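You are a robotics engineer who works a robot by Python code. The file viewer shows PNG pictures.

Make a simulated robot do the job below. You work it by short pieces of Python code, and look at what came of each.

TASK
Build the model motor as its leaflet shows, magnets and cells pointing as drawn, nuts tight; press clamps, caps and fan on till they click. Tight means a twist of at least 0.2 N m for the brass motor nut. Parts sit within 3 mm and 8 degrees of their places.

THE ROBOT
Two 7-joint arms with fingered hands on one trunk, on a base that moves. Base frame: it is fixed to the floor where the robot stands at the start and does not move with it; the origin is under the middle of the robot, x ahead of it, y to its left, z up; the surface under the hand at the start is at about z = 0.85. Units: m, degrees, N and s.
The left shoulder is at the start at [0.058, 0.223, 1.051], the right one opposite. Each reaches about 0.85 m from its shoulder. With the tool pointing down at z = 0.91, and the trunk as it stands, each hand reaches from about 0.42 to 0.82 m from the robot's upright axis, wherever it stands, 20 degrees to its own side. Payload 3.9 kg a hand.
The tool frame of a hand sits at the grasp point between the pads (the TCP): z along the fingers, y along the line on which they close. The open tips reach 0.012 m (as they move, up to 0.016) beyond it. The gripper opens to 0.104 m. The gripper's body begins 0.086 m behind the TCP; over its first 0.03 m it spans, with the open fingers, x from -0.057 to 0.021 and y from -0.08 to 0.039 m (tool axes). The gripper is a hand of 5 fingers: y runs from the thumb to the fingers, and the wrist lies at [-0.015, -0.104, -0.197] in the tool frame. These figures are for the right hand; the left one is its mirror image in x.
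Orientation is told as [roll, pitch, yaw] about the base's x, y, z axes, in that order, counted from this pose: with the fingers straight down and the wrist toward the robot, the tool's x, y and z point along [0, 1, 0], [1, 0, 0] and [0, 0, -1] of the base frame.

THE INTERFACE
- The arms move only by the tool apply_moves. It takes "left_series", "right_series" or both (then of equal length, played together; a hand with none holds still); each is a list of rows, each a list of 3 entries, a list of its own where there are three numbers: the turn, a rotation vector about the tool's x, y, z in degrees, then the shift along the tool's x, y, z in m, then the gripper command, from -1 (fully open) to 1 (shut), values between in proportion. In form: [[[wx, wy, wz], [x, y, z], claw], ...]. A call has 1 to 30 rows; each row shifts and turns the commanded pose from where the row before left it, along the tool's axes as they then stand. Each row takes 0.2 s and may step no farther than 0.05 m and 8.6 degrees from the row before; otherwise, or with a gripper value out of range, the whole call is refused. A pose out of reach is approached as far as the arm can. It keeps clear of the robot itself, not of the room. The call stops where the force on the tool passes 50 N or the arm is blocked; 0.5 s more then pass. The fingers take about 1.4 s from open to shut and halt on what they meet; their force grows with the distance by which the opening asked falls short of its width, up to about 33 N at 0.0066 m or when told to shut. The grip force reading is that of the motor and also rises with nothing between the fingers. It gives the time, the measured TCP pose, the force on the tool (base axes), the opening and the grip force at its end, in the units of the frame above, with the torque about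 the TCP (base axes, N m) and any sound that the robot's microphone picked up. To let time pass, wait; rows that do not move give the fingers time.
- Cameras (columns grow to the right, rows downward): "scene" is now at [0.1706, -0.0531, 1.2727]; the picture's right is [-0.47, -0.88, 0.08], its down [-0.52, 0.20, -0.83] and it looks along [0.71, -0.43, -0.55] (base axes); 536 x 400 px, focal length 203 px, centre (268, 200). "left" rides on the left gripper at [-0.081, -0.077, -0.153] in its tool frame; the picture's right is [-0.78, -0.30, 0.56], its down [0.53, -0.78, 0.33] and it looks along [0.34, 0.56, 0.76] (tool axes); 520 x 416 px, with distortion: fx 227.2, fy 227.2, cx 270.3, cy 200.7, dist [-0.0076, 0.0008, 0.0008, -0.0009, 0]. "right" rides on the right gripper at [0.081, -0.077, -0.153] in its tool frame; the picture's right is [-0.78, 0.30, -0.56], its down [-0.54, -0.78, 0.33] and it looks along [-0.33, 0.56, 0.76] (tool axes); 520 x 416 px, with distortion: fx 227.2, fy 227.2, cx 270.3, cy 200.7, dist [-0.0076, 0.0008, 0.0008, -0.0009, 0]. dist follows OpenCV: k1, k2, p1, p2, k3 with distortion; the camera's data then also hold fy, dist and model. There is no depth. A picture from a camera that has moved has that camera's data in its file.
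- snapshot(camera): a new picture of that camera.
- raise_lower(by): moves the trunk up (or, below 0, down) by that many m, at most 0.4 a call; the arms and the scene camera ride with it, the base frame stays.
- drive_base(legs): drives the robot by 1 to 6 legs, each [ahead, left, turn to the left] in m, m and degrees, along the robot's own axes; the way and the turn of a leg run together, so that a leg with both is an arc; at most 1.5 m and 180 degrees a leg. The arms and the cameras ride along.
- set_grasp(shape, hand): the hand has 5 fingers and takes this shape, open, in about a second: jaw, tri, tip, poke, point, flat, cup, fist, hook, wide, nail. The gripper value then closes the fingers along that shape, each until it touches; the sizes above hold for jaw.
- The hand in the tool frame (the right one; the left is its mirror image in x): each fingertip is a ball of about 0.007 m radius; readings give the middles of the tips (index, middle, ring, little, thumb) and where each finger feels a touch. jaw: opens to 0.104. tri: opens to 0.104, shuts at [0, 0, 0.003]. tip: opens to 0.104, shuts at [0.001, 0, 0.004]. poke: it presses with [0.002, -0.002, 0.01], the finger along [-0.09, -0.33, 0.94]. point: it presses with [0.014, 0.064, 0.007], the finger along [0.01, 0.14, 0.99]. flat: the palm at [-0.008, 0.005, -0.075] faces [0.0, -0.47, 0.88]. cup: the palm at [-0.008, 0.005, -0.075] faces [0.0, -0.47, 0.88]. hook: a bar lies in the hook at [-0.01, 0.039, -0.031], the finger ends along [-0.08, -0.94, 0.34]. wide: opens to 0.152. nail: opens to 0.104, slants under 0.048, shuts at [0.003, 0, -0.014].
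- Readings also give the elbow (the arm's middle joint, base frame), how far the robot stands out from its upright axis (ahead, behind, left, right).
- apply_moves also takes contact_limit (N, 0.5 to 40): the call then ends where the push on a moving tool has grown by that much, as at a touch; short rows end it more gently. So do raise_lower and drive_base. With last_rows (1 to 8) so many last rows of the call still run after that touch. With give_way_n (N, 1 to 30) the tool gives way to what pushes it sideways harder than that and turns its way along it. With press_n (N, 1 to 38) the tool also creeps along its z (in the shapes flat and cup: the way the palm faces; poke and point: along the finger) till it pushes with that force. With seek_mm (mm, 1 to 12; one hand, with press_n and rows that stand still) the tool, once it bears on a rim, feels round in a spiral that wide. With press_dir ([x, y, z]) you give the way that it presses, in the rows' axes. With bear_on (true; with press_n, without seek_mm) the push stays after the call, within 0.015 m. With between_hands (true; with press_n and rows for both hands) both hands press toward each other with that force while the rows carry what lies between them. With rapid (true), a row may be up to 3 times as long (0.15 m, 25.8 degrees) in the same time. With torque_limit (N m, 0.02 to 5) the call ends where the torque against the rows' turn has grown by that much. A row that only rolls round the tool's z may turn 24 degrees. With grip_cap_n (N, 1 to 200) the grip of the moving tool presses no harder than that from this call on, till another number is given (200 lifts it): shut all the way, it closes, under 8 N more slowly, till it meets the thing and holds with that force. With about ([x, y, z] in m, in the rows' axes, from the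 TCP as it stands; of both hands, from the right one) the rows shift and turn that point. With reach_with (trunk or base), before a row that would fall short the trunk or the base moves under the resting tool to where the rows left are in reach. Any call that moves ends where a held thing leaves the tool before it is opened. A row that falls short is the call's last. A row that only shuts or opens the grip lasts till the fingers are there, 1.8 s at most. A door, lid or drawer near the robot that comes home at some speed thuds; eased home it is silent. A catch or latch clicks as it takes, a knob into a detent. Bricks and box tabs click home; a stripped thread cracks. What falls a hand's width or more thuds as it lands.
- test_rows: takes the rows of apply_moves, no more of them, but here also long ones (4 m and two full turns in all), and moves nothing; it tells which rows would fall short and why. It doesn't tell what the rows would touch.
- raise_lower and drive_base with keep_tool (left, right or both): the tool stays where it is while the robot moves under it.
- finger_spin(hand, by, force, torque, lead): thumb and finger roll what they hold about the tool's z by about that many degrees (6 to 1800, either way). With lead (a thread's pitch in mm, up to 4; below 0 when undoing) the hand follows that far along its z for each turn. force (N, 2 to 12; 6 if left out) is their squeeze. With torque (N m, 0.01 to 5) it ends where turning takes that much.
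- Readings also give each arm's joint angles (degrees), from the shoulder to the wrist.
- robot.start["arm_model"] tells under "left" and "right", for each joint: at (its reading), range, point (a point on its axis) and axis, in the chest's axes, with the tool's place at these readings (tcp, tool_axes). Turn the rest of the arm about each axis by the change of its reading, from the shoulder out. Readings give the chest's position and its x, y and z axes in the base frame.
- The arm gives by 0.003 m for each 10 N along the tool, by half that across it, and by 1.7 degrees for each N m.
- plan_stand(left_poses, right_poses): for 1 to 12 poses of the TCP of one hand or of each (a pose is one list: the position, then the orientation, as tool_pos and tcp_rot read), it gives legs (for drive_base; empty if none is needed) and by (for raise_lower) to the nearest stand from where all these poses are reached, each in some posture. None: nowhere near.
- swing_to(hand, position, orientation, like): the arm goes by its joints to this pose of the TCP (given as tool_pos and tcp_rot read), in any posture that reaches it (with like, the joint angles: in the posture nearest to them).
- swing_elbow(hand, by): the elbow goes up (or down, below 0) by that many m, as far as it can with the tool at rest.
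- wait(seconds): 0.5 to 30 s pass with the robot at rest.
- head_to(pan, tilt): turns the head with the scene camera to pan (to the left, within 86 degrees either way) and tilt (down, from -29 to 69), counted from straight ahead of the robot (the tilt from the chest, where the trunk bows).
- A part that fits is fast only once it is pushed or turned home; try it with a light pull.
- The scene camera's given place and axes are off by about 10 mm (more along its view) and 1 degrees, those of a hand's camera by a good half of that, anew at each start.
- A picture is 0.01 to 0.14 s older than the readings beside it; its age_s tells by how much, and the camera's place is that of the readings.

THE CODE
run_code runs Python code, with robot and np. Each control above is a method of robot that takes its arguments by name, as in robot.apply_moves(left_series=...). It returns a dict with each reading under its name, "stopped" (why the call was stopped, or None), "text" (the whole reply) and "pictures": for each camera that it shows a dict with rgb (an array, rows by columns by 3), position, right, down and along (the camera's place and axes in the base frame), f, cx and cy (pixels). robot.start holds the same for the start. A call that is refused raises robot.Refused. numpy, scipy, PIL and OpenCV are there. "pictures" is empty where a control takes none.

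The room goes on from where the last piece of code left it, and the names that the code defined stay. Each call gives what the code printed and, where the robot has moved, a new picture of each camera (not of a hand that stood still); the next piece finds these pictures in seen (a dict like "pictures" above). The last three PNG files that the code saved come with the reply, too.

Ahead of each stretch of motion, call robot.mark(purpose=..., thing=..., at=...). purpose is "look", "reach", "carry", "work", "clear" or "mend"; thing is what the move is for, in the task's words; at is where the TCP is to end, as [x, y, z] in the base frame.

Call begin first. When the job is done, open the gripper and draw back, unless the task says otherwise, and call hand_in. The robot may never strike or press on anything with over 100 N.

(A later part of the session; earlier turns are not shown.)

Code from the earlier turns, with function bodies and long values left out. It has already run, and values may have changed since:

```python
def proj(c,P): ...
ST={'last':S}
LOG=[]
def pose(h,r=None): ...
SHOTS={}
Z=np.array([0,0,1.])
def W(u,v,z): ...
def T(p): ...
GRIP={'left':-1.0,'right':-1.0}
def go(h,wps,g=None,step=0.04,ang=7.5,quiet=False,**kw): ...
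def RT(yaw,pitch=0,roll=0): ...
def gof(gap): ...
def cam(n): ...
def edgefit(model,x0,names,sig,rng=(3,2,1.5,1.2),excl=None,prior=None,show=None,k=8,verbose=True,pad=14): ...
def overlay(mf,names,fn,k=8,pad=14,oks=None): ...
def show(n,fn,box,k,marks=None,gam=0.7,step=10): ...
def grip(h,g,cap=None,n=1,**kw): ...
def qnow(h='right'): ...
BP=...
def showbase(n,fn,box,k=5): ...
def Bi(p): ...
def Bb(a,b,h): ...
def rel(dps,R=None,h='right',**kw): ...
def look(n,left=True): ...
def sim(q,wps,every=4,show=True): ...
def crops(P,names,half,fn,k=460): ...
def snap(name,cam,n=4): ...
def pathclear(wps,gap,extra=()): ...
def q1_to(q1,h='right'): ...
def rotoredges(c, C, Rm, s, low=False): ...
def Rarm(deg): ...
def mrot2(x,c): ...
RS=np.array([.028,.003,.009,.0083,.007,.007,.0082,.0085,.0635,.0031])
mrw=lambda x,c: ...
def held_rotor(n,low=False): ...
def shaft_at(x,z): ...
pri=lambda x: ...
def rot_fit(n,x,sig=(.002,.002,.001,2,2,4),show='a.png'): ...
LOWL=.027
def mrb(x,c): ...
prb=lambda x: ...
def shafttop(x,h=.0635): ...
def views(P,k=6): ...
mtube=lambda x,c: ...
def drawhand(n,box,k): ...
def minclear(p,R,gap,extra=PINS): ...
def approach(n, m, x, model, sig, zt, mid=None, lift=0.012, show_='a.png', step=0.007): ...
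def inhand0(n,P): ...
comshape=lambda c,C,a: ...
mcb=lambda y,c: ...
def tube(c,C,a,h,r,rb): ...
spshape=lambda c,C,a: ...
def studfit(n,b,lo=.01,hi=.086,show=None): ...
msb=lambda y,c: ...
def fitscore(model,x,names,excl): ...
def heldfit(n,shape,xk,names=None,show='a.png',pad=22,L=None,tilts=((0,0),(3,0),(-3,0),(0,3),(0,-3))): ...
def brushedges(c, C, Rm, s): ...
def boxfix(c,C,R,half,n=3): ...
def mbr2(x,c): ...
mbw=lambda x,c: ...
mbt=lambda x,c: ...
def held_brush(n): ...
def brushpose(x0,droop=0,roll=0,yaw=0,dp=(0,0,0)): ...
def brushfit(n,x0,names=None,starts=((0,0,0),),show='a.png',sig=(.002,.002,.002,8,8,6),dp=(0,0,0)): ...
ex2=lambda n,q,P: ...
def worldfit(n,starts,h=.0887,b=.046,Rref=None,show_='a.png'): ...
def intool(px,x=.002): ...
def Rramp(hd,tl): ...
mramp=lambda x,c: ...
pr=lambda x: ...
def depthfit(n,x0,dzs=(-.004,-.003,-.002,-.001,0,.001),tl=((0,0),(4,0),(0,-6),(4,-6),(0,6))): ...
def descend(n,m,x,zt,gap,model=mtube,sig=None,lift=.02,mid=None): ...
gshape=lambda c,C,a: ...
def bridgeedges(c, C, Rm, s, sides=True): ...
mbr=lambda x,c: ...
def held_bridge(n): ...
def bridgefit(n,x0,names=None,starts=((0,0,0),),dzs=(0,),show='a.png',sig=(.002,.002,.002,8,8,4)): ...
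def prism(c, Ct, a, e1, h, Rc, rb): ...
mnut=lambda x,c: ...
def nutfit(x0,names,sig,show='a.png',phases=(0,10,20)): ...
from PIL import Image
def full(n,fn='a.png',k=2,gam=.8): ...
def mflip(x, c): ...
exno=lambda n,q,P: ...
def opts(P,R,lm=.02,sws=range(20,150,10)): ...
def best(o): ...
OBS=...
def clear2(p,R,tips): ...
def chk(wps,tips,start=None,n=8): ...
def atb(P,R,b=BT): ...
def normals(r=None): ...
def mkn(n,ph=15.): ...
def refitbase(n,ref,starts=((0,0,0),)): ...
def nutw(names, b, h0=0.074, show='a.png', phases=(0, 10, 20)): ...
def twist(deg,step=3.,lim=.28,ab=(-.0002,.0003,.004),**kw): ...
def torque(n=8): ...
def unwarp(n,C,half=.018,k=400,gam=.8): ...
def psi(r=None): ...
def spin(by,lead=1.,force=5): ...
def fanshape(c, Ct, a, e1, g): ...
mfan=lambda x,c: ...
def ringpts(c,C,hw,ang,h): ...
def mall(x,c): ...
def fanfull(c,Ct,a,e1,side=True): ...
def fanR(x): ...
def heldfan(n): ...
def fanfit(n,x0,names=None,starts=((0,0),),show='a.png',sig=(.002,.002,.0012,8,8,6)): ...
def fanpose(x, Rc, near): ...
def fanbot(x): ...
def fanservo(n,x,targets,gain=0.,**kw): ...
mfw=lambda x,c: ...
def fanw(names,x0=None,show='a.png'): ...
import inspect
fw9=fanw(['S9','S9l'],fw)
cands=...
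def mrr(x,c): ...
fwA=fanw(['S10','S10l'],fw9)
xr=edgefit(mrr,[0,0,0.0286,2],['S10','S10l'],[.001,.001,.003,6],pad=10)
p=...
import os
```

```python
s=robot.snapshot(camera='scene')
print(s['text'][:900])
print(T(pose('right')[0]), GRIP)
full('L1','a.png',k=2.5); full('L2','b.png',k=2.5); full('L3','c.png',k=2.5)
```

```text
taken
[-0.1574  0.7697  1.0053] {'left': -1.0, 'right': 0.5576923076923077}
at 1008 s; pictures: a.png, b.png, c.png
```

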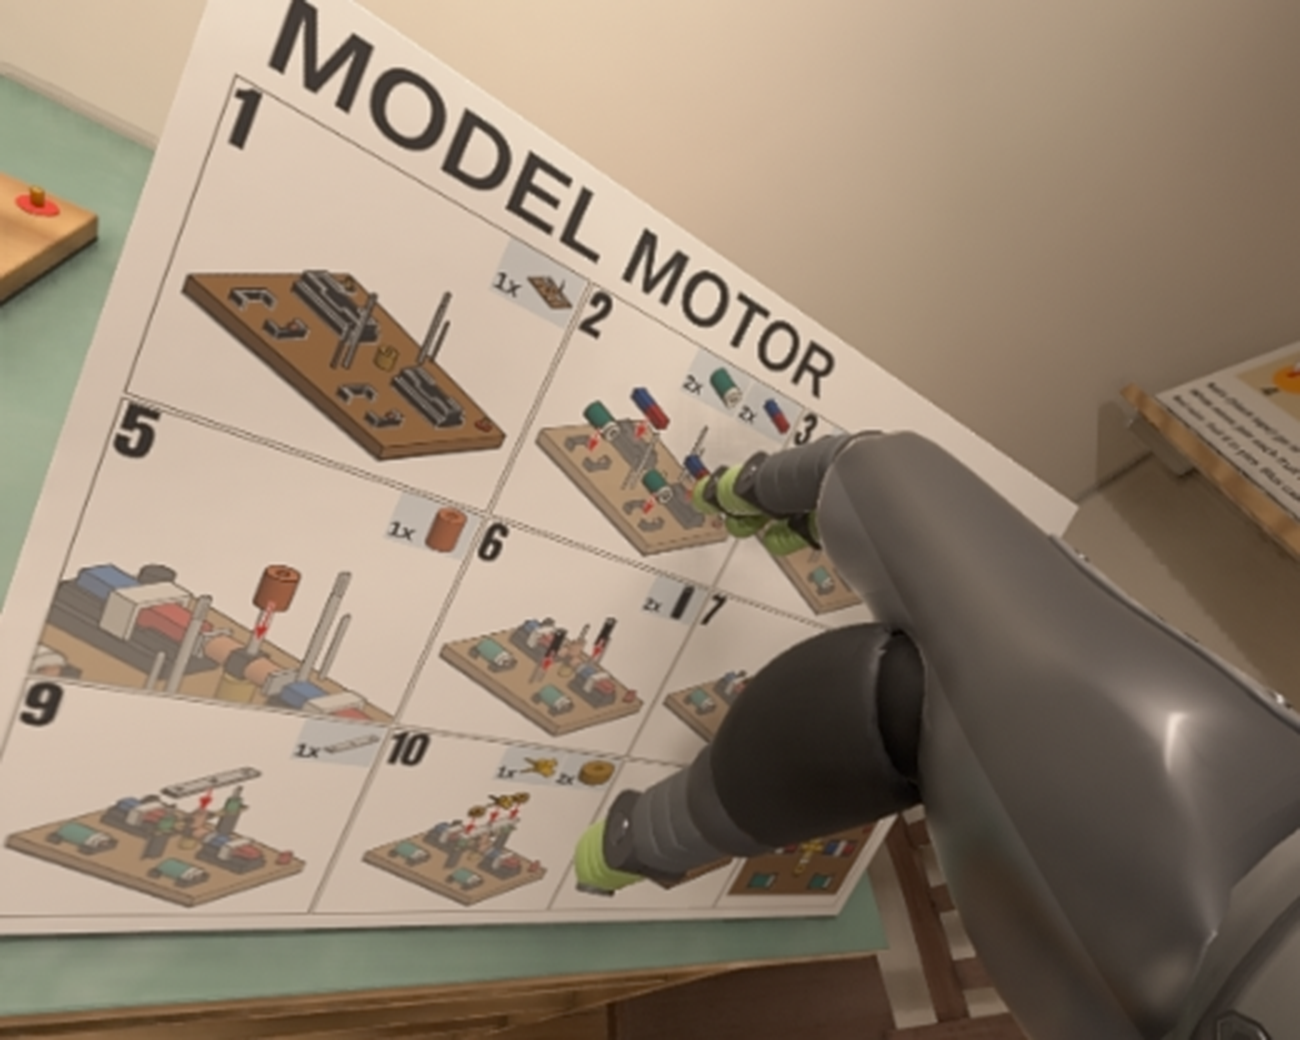

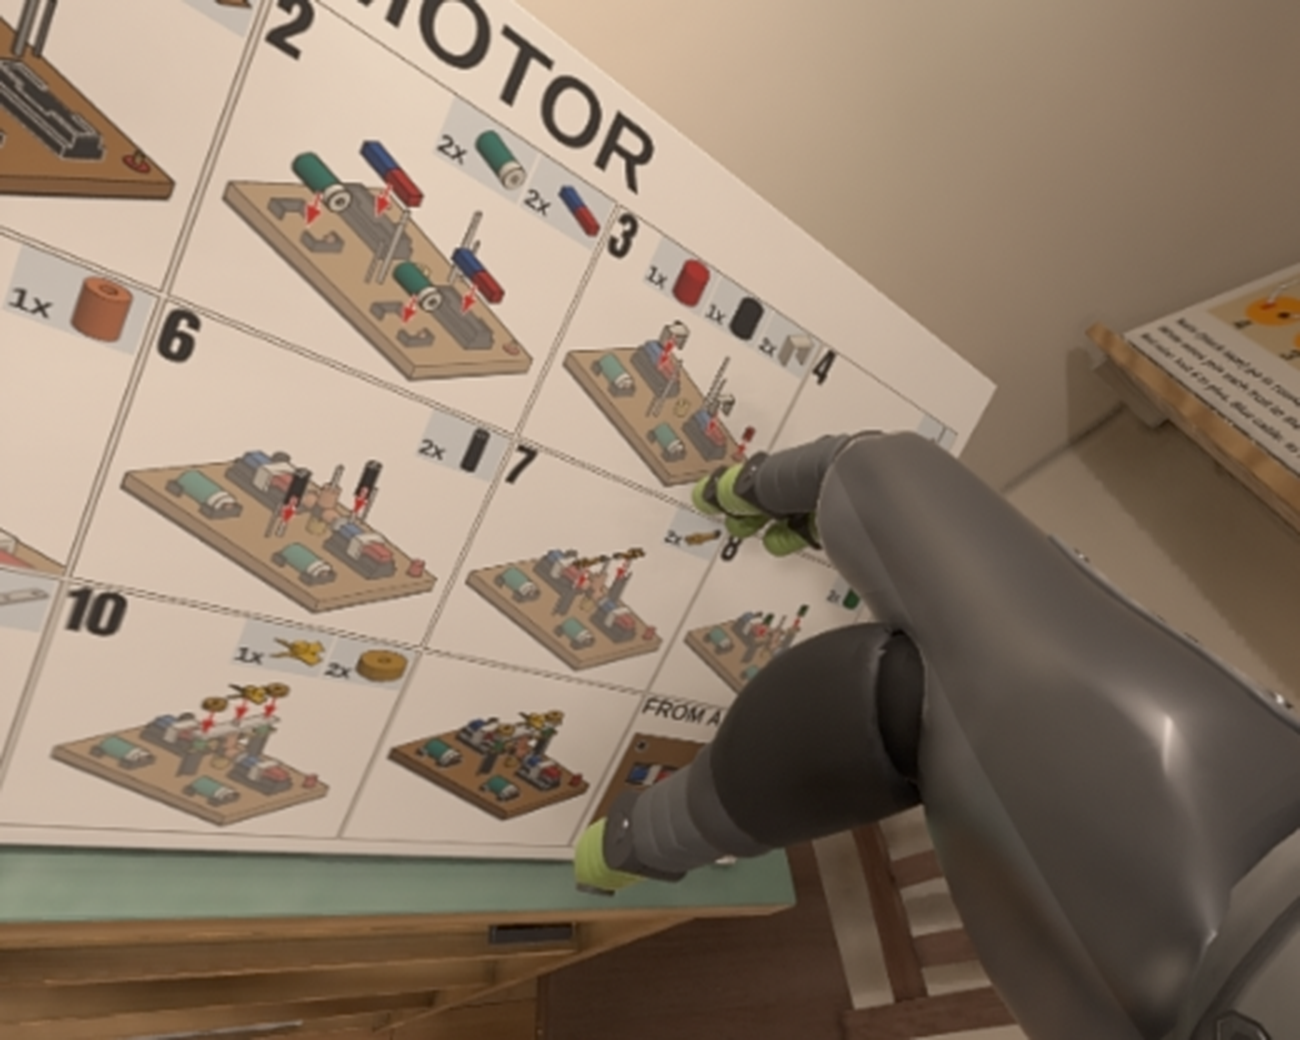

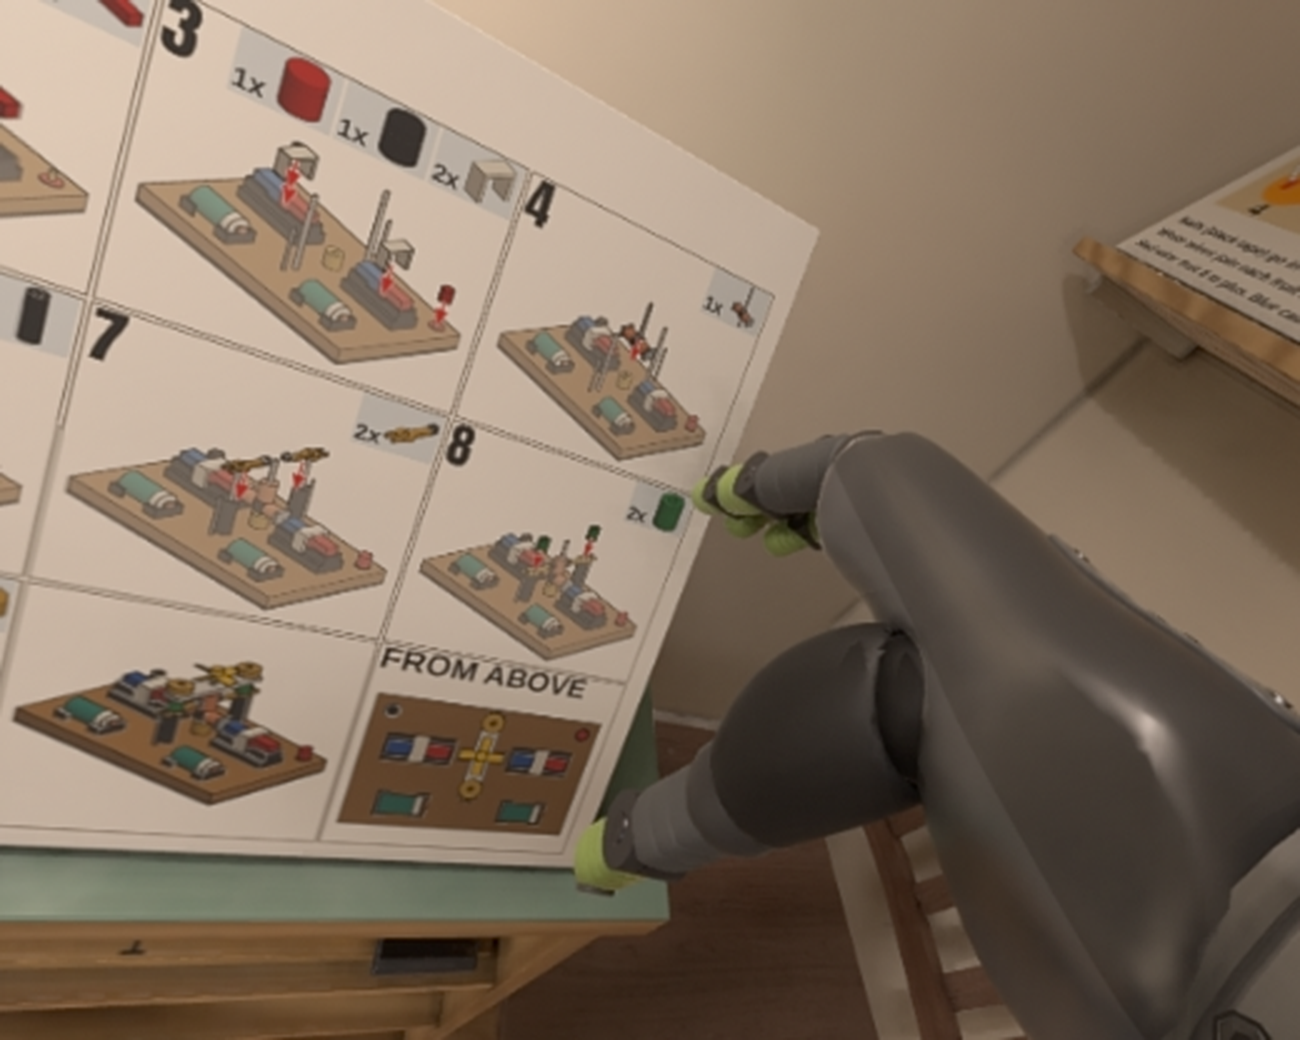

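```python
p,R=pose('right'); c=cam('S10')
cp=R.T@(c['position']-p); cR=R.T@np.c_[c['right'],c['down'],c['along']]
q0=np.array(ST['last']['right_joint angles'])
for yaw,u,v,z in [(60,-0.06,0.70,1.04),(70,-0.08,0.70,1.03),(80,-0.07,0.70,1.03),(90,-0.06,0.70,1.03),(75,-0.05,0.68,1.03),(90,-0.04,0.72,1.03)]:
    Pe,Re=W(u,v,z),RT(yaw,0,0)
    wps=[(p+Z*0.015+(Pe-p)*0.15,R),(Pe,Re)]
    C=Pe+Re@cp; d=(Re@cR).T@(Bb(0,0,0.055)-C)
    print(yaw,u,v,z,'cam',(1e3*Bi(C)).round(),'pix',(np.array([270,200])+227*d[:2]/d[2]).round()); sim(q0,wps,show=False)
```

```text
60 -0.06 0.7 1.04 cam [ 115. -170.  321.] pix [258. 198.]
   err 0.0001 min leaf 78 wall 179 margin 23 end [ 86  91 -90 121  64 -56  41] sw 87
70 -0.08 0.7 1.03 cam [ 112. -166.  311.] pix [272. 218.]
   err 0.0002 min leaf 79 wall 179 margin 28 end [ 85  88 -91 116  71 -50  28] sw 86
80 -0.07 0.7 1.03 cam [ 139. -158.  311.] pix [280. 222.]
   err 0.0000 min leaf 80 wall 180 margin 31 end [ 85  90 -91 113  82 -47   9] sw 86
90 -0.06 0.7 1.03 cam [ 164. -148.  311.] pix [288. 228.]
   err 0.0000 min leaf 80 wall 179 margin 33 end [ 85  91 -91 111  94 -47 -10] sw 86
75 -0.05 0.68 1.03 cam [ 151. -182.  311.] pix [288. 208.]
   err 0.0002 min leaf 62 wall 180 margin 23 end [ 84  94 -91 121  74 -48  21] sw 86
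90 -0.04 0.72 1.03 cam [ 184. -127.  311.] pix [282. 210.]
   err 0.0000 min leaf 67 wall 177 margin 36 end [ 85  93 -91 108  98 -48 -17] sw 86
at 1008 s; pictures: none, as the robot has not moved
```

```python
Pe,Re=W(-0.06,0.70,1.035),RT(80,0,0)
wps=[(p+Z*0.015+(Pe-p)*0.15,R),(Pe,Re)]
sim(q0,wps,show=False)
robot.mark(purpose='clear',thing='finished model motor',at=Pe.tolist())
go('right',wps,g=-1.0,step=0.02,ang=4)
look('S11'); snap('S11s','scene')
fwB=fanw(['S11','S11l'],fwA,show=None)
xr=edgefit(mrr,[0,0,0.0286,2],['S11','S11l'],[.001,.001,.003,6],pad=10); print('rotor',(1e3*xr[:3]).round(1),xr[3].round(1))
c=cam('S11'); q=proj(c,np.array([Bb(a,b,h) for a in(-.14,.14) for b in (-.09,.08) for h in (0,.05)]+[Bb(0,0,.11)]))
b=(int(max(0,q[:,0].min())),int(max(0,q[:,1].min())),int(min(519,q[:,0].max())),int(min(415,q[:,1].max())))
Image.fromarray(show('S11',None,b,5)).save('a.png')
crops(Bb(0,0,0.055),['S11','S11l'],0.07,'b.png',k=640)
full('S11s','c.png',k=2.5)
```

```text
err 0.0002 min leaf 79 wall 179 margin 29 end [ 85  91 -91 115  83 -48   8] sw 87
t 1010.5 stopped: None
  right uvz [-0.0592  0.6983  1.0362] xyz [ 0.6752 -0.1879  1.0362] rpy [-0.1, -0.1, 59.3] F [-0.4, -0.9, -0.2] Tq [-0.01, 0.0, 0.01] gap 0.098 gf 0.0
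   > right joints allow a turn about the tool's z of: [150.0, -180.0]
  locate S11 rot [-0.02 -0.01  0.11] shift mm [-1.06  0.29 -0.73] n 230 score 153 med|r| 0.25
  locate S11l rot [-0.07  0.06  0.05] shift mm [0.62 1.12 0.03] n 222 score 154 med|r| 0.23
  fan top a,b,h [-0.09 -0.32 99.7 ] blades 3.0
fit [-0.0006  0.0016  0.0255  1.4564] +- [0.0002 0.0004 0.0004 0.8296] n [51, 46]
rotor [-0.6  1.6 25.5] 1.5
at 1010 s; pictures: scene, right, a.png, b.png, c.png
```

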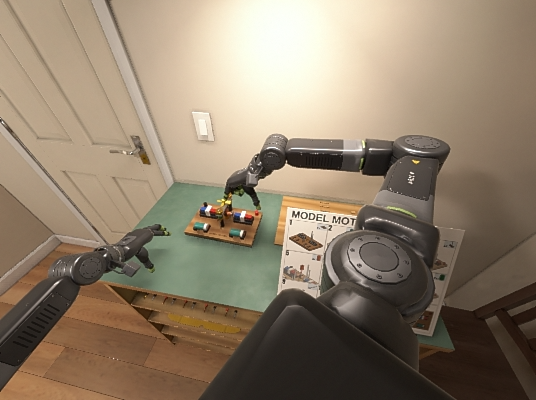

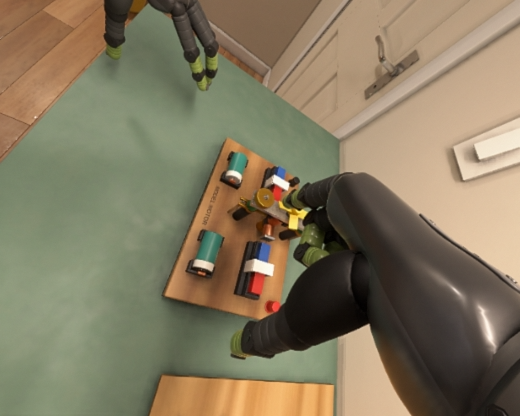

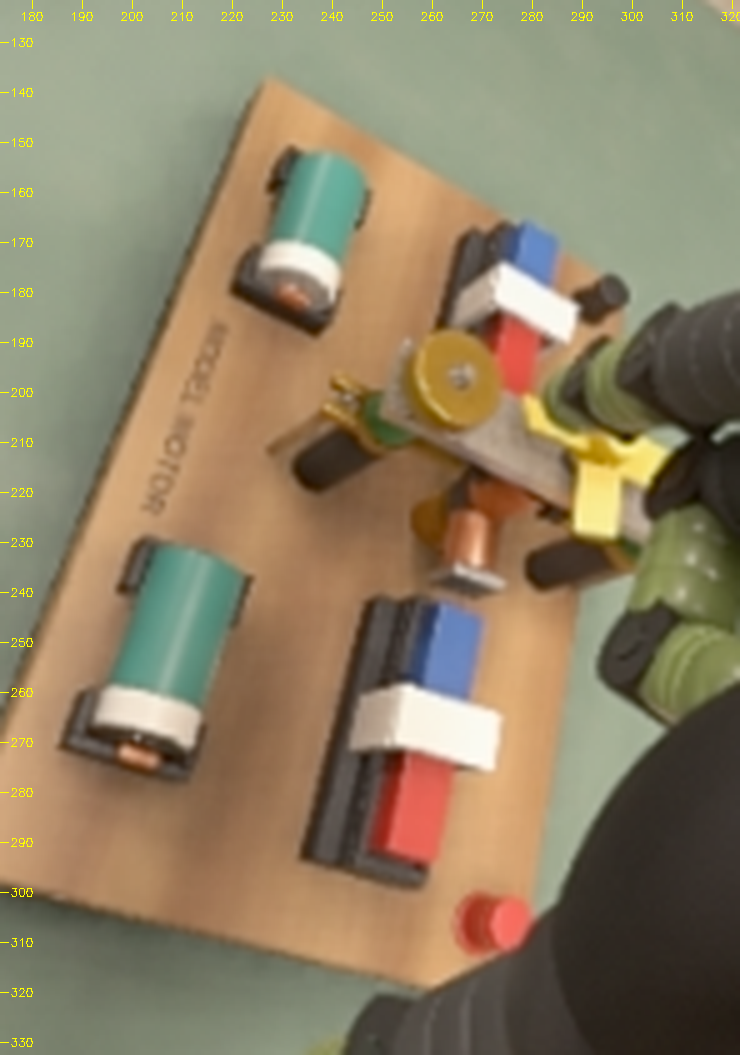

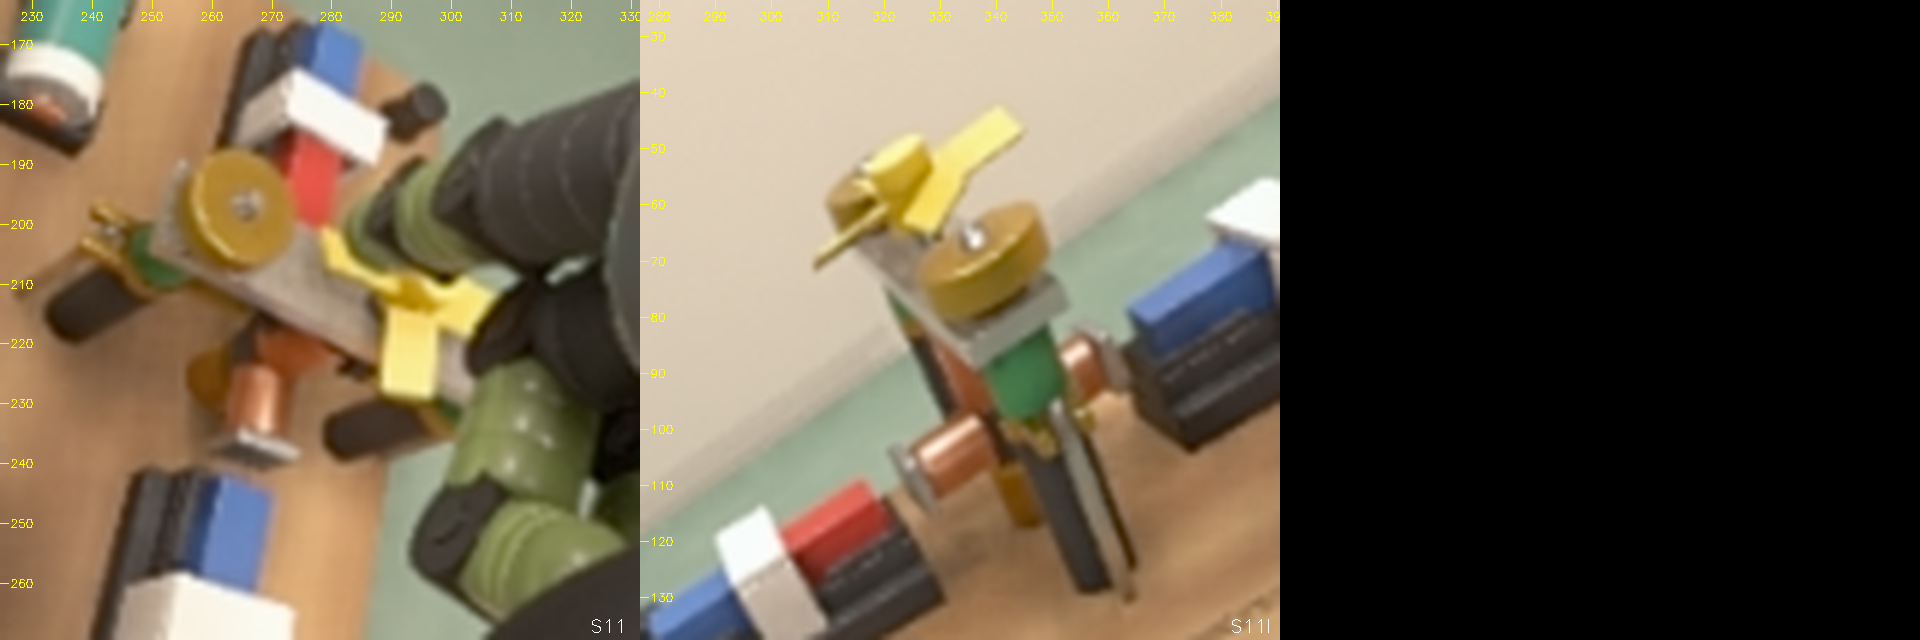

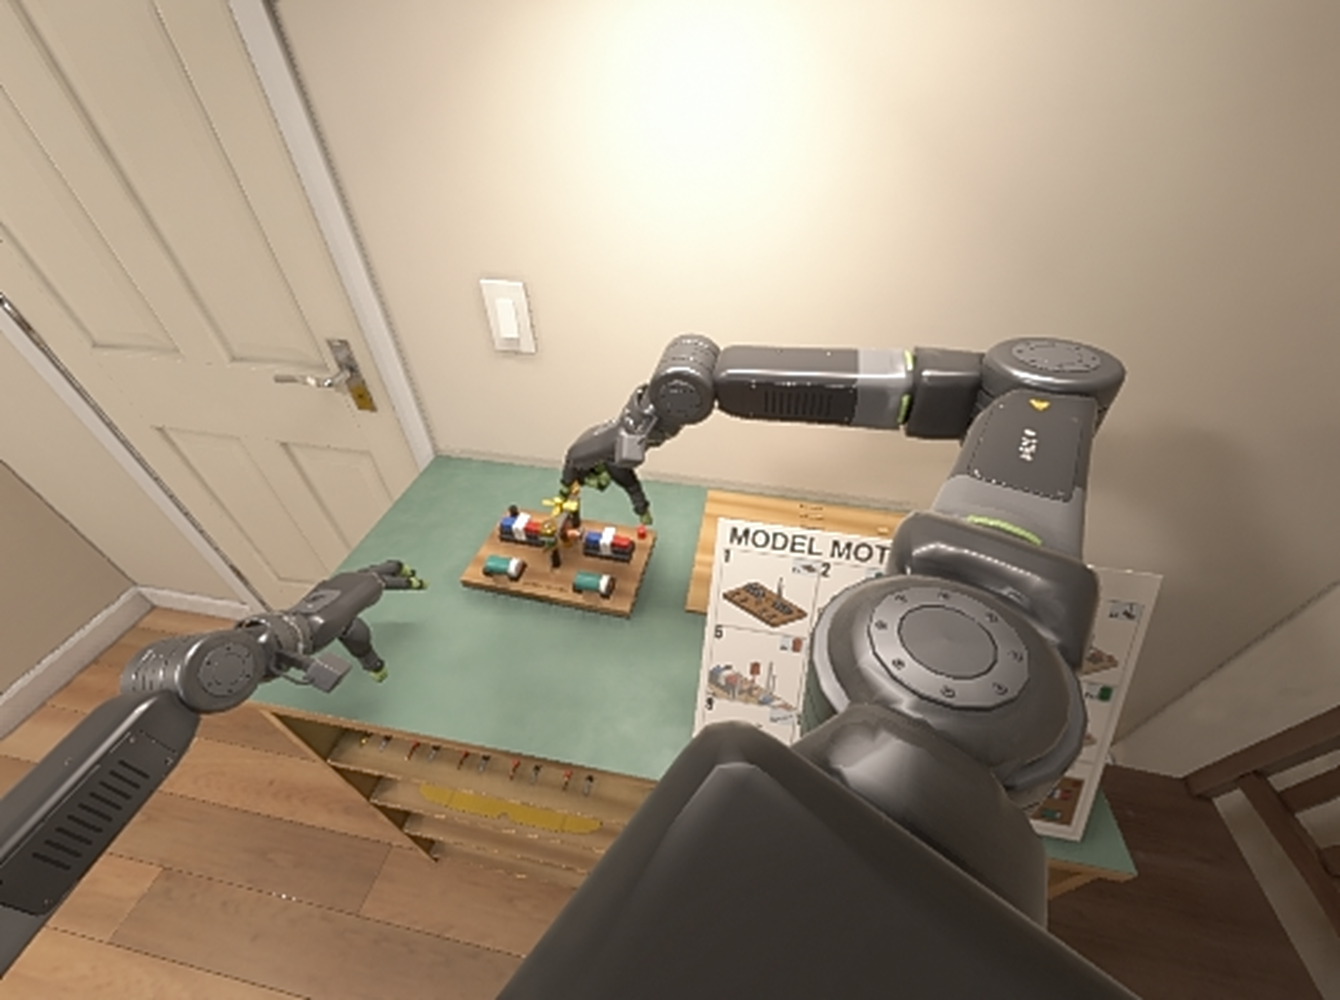

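```python
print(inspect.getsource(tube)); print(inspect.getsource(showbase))
for n in ('S2l','S10l','S11l'):
    x=edgefit(mrr,[-.0003,-.0003,0.0286,2],[n],[.0003,.0003,.003,3],verbose=False); print(n,'rotor h %.1f'%(1e3*x[2]))
# commutator drawn where it sits on the rotor's hub
hc=0.0286+0.0082
def mcom(c): return tube(c,Bb(0,0,hc+0.0119),Z,.0238,.009,.0031)
def rings(c):
    th=np.linspace(0,2*np.pi,28,endpoint=False); P=np.array([Bb(.009*np.cos(t),.009*np.sin(t),h) for h in (hc,hc+.0238) for t in th])
    return P,np.tile(Z,(len(P),1)),np.ones(len(P),bool)
overlay(rings,['S11','S11l','S2l'],'a.png',12,14,None)
A=np.asarray(cam('S2l')['rgb'],float); B=np.asarray(cam('S11l')['rgb'],float)
box=(slice(35,190),slice(265,510))
im=np.vstack([A[box],B[box]]).clip(0,255).astype(np.uint8)
Image.fromarray(im).resize((im.shape[1]*5,im.shape[0]*5),Image.LANCZOS).save('b.png')
try: showbase(BP,'S10','c.png')
except Exception as e: print('showbase',e)
```

```text
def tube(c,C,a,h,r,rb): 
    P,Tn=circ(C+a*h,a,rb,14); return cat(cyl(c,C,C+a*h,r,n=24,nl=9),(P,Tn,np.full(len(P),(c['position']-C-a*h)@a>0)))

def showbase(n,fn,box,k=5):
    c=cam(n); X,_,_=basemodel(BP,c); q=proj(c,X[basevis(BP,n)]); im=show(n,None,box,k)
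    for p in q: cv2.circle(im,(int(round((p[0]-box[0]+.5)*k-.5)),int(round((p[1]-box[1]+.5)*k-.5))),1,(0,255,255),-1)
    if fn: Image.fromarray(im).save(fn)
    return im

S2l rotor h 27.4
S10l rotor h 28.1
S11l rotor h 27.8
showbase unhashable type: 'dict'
at 1010 s; pictures: a.png, b.png
```

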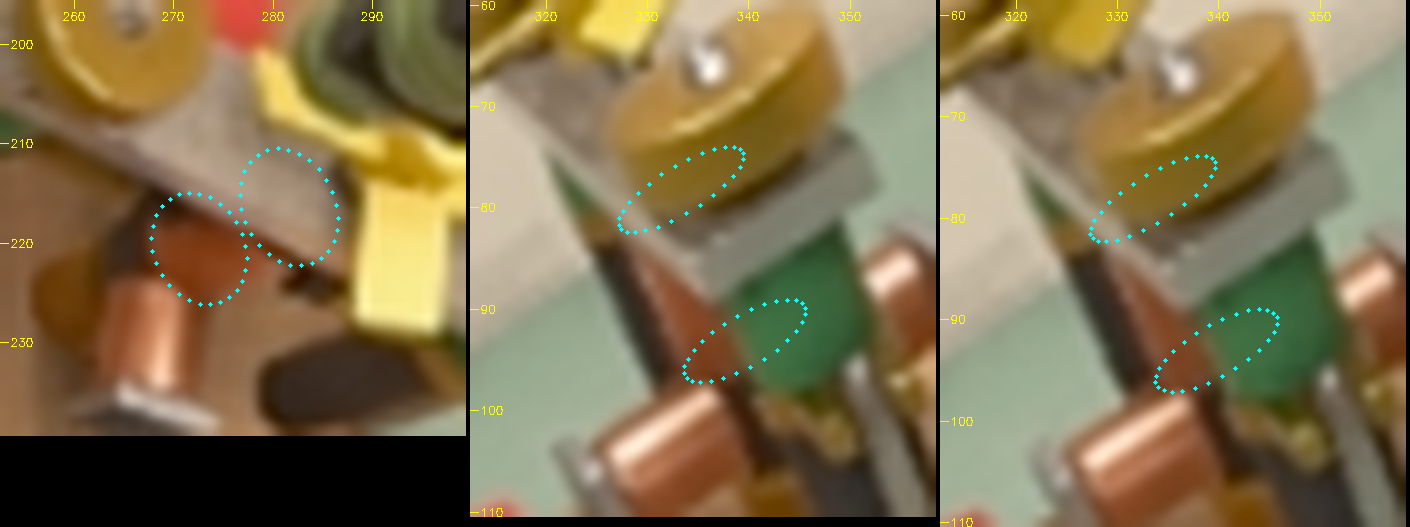

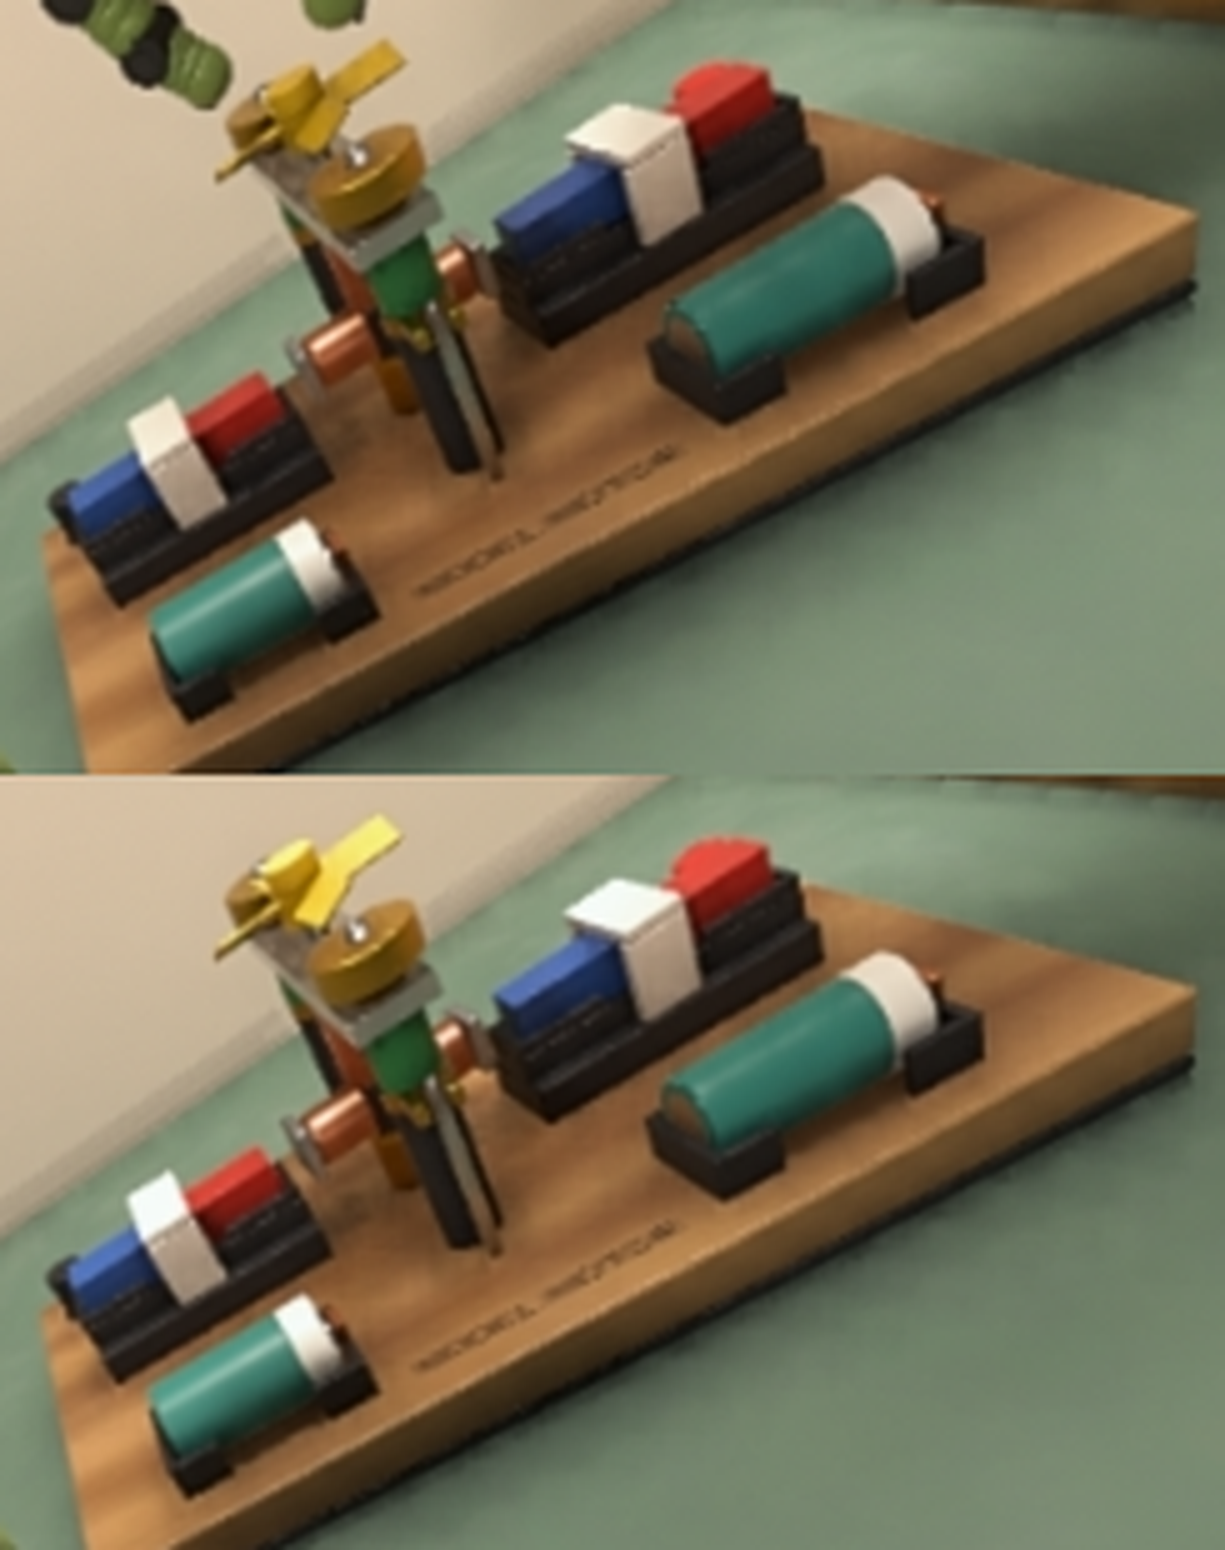

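```python
for r in LOG:
    hs=[l for l in r['text'].split('\n') if 'heard' in l]
    if hs: print(r['clock'],hs,T(np.array(r['right_tool_pos'])).round(3))
print('largest end force',max((round(float(np.linalg.norm(r[h+'_ft_force'])),1),r['clock'],h) for r in LOG for h in ('left','right') if h+'_ft_force' in r))
print(sorted(set((r['stopped'] or '').split(':')[-1][:90] for r in LOG)))
showbase('S10','a.png',(90,150,300,415),k=4)
```

```text
111.3 ['heard: snap'] [-0.088  0.774  0.906]
115.8 ['heard: pop'] [-0.088  0.774  0.909]
119.3 ['heard: snap'] [-0.09   0.774  0.903]
144.7 ['heard: snap'] [-0.234  0.772  0.905]
177.5 ['heard: pop'] [-0.281  0.812  0.886]
186.7 ['heard: snap'] [-0.279  0.819  0.886]
205.1 ['heard: pop'] [-0.278  0.819  0.895]
228.2 ['heard: snap'] [-0.276  0.82   0.901]
256.5 ['heard: snap'] [-0.234  0.774  0.903]
295.2 ['heard: snap'] [-0.042  0.821  0.904]
979.4 ['heard: snap'] [-0.157  0.768  0.97 ]
largest end force (21.0, 297.6, 'right')
['', ' the force on the tool changed by as much as was asked; the commanded pose now lies on the', ' the held thing left the tool; the commanded pose is now the measured one', 'it turns too hard, or the strokes slip, at about 0.07 N m']
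at 1010 s; pictures: a.png
```

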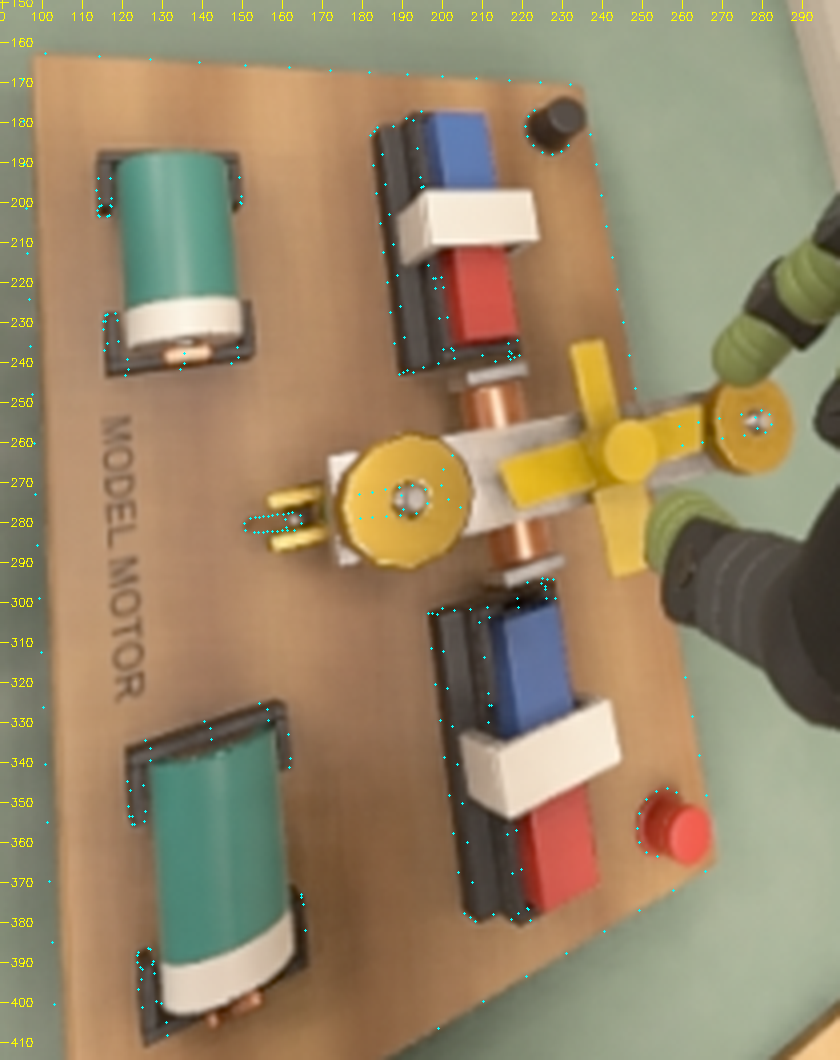

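Request:
hand_in()

```text
Handed in.
```

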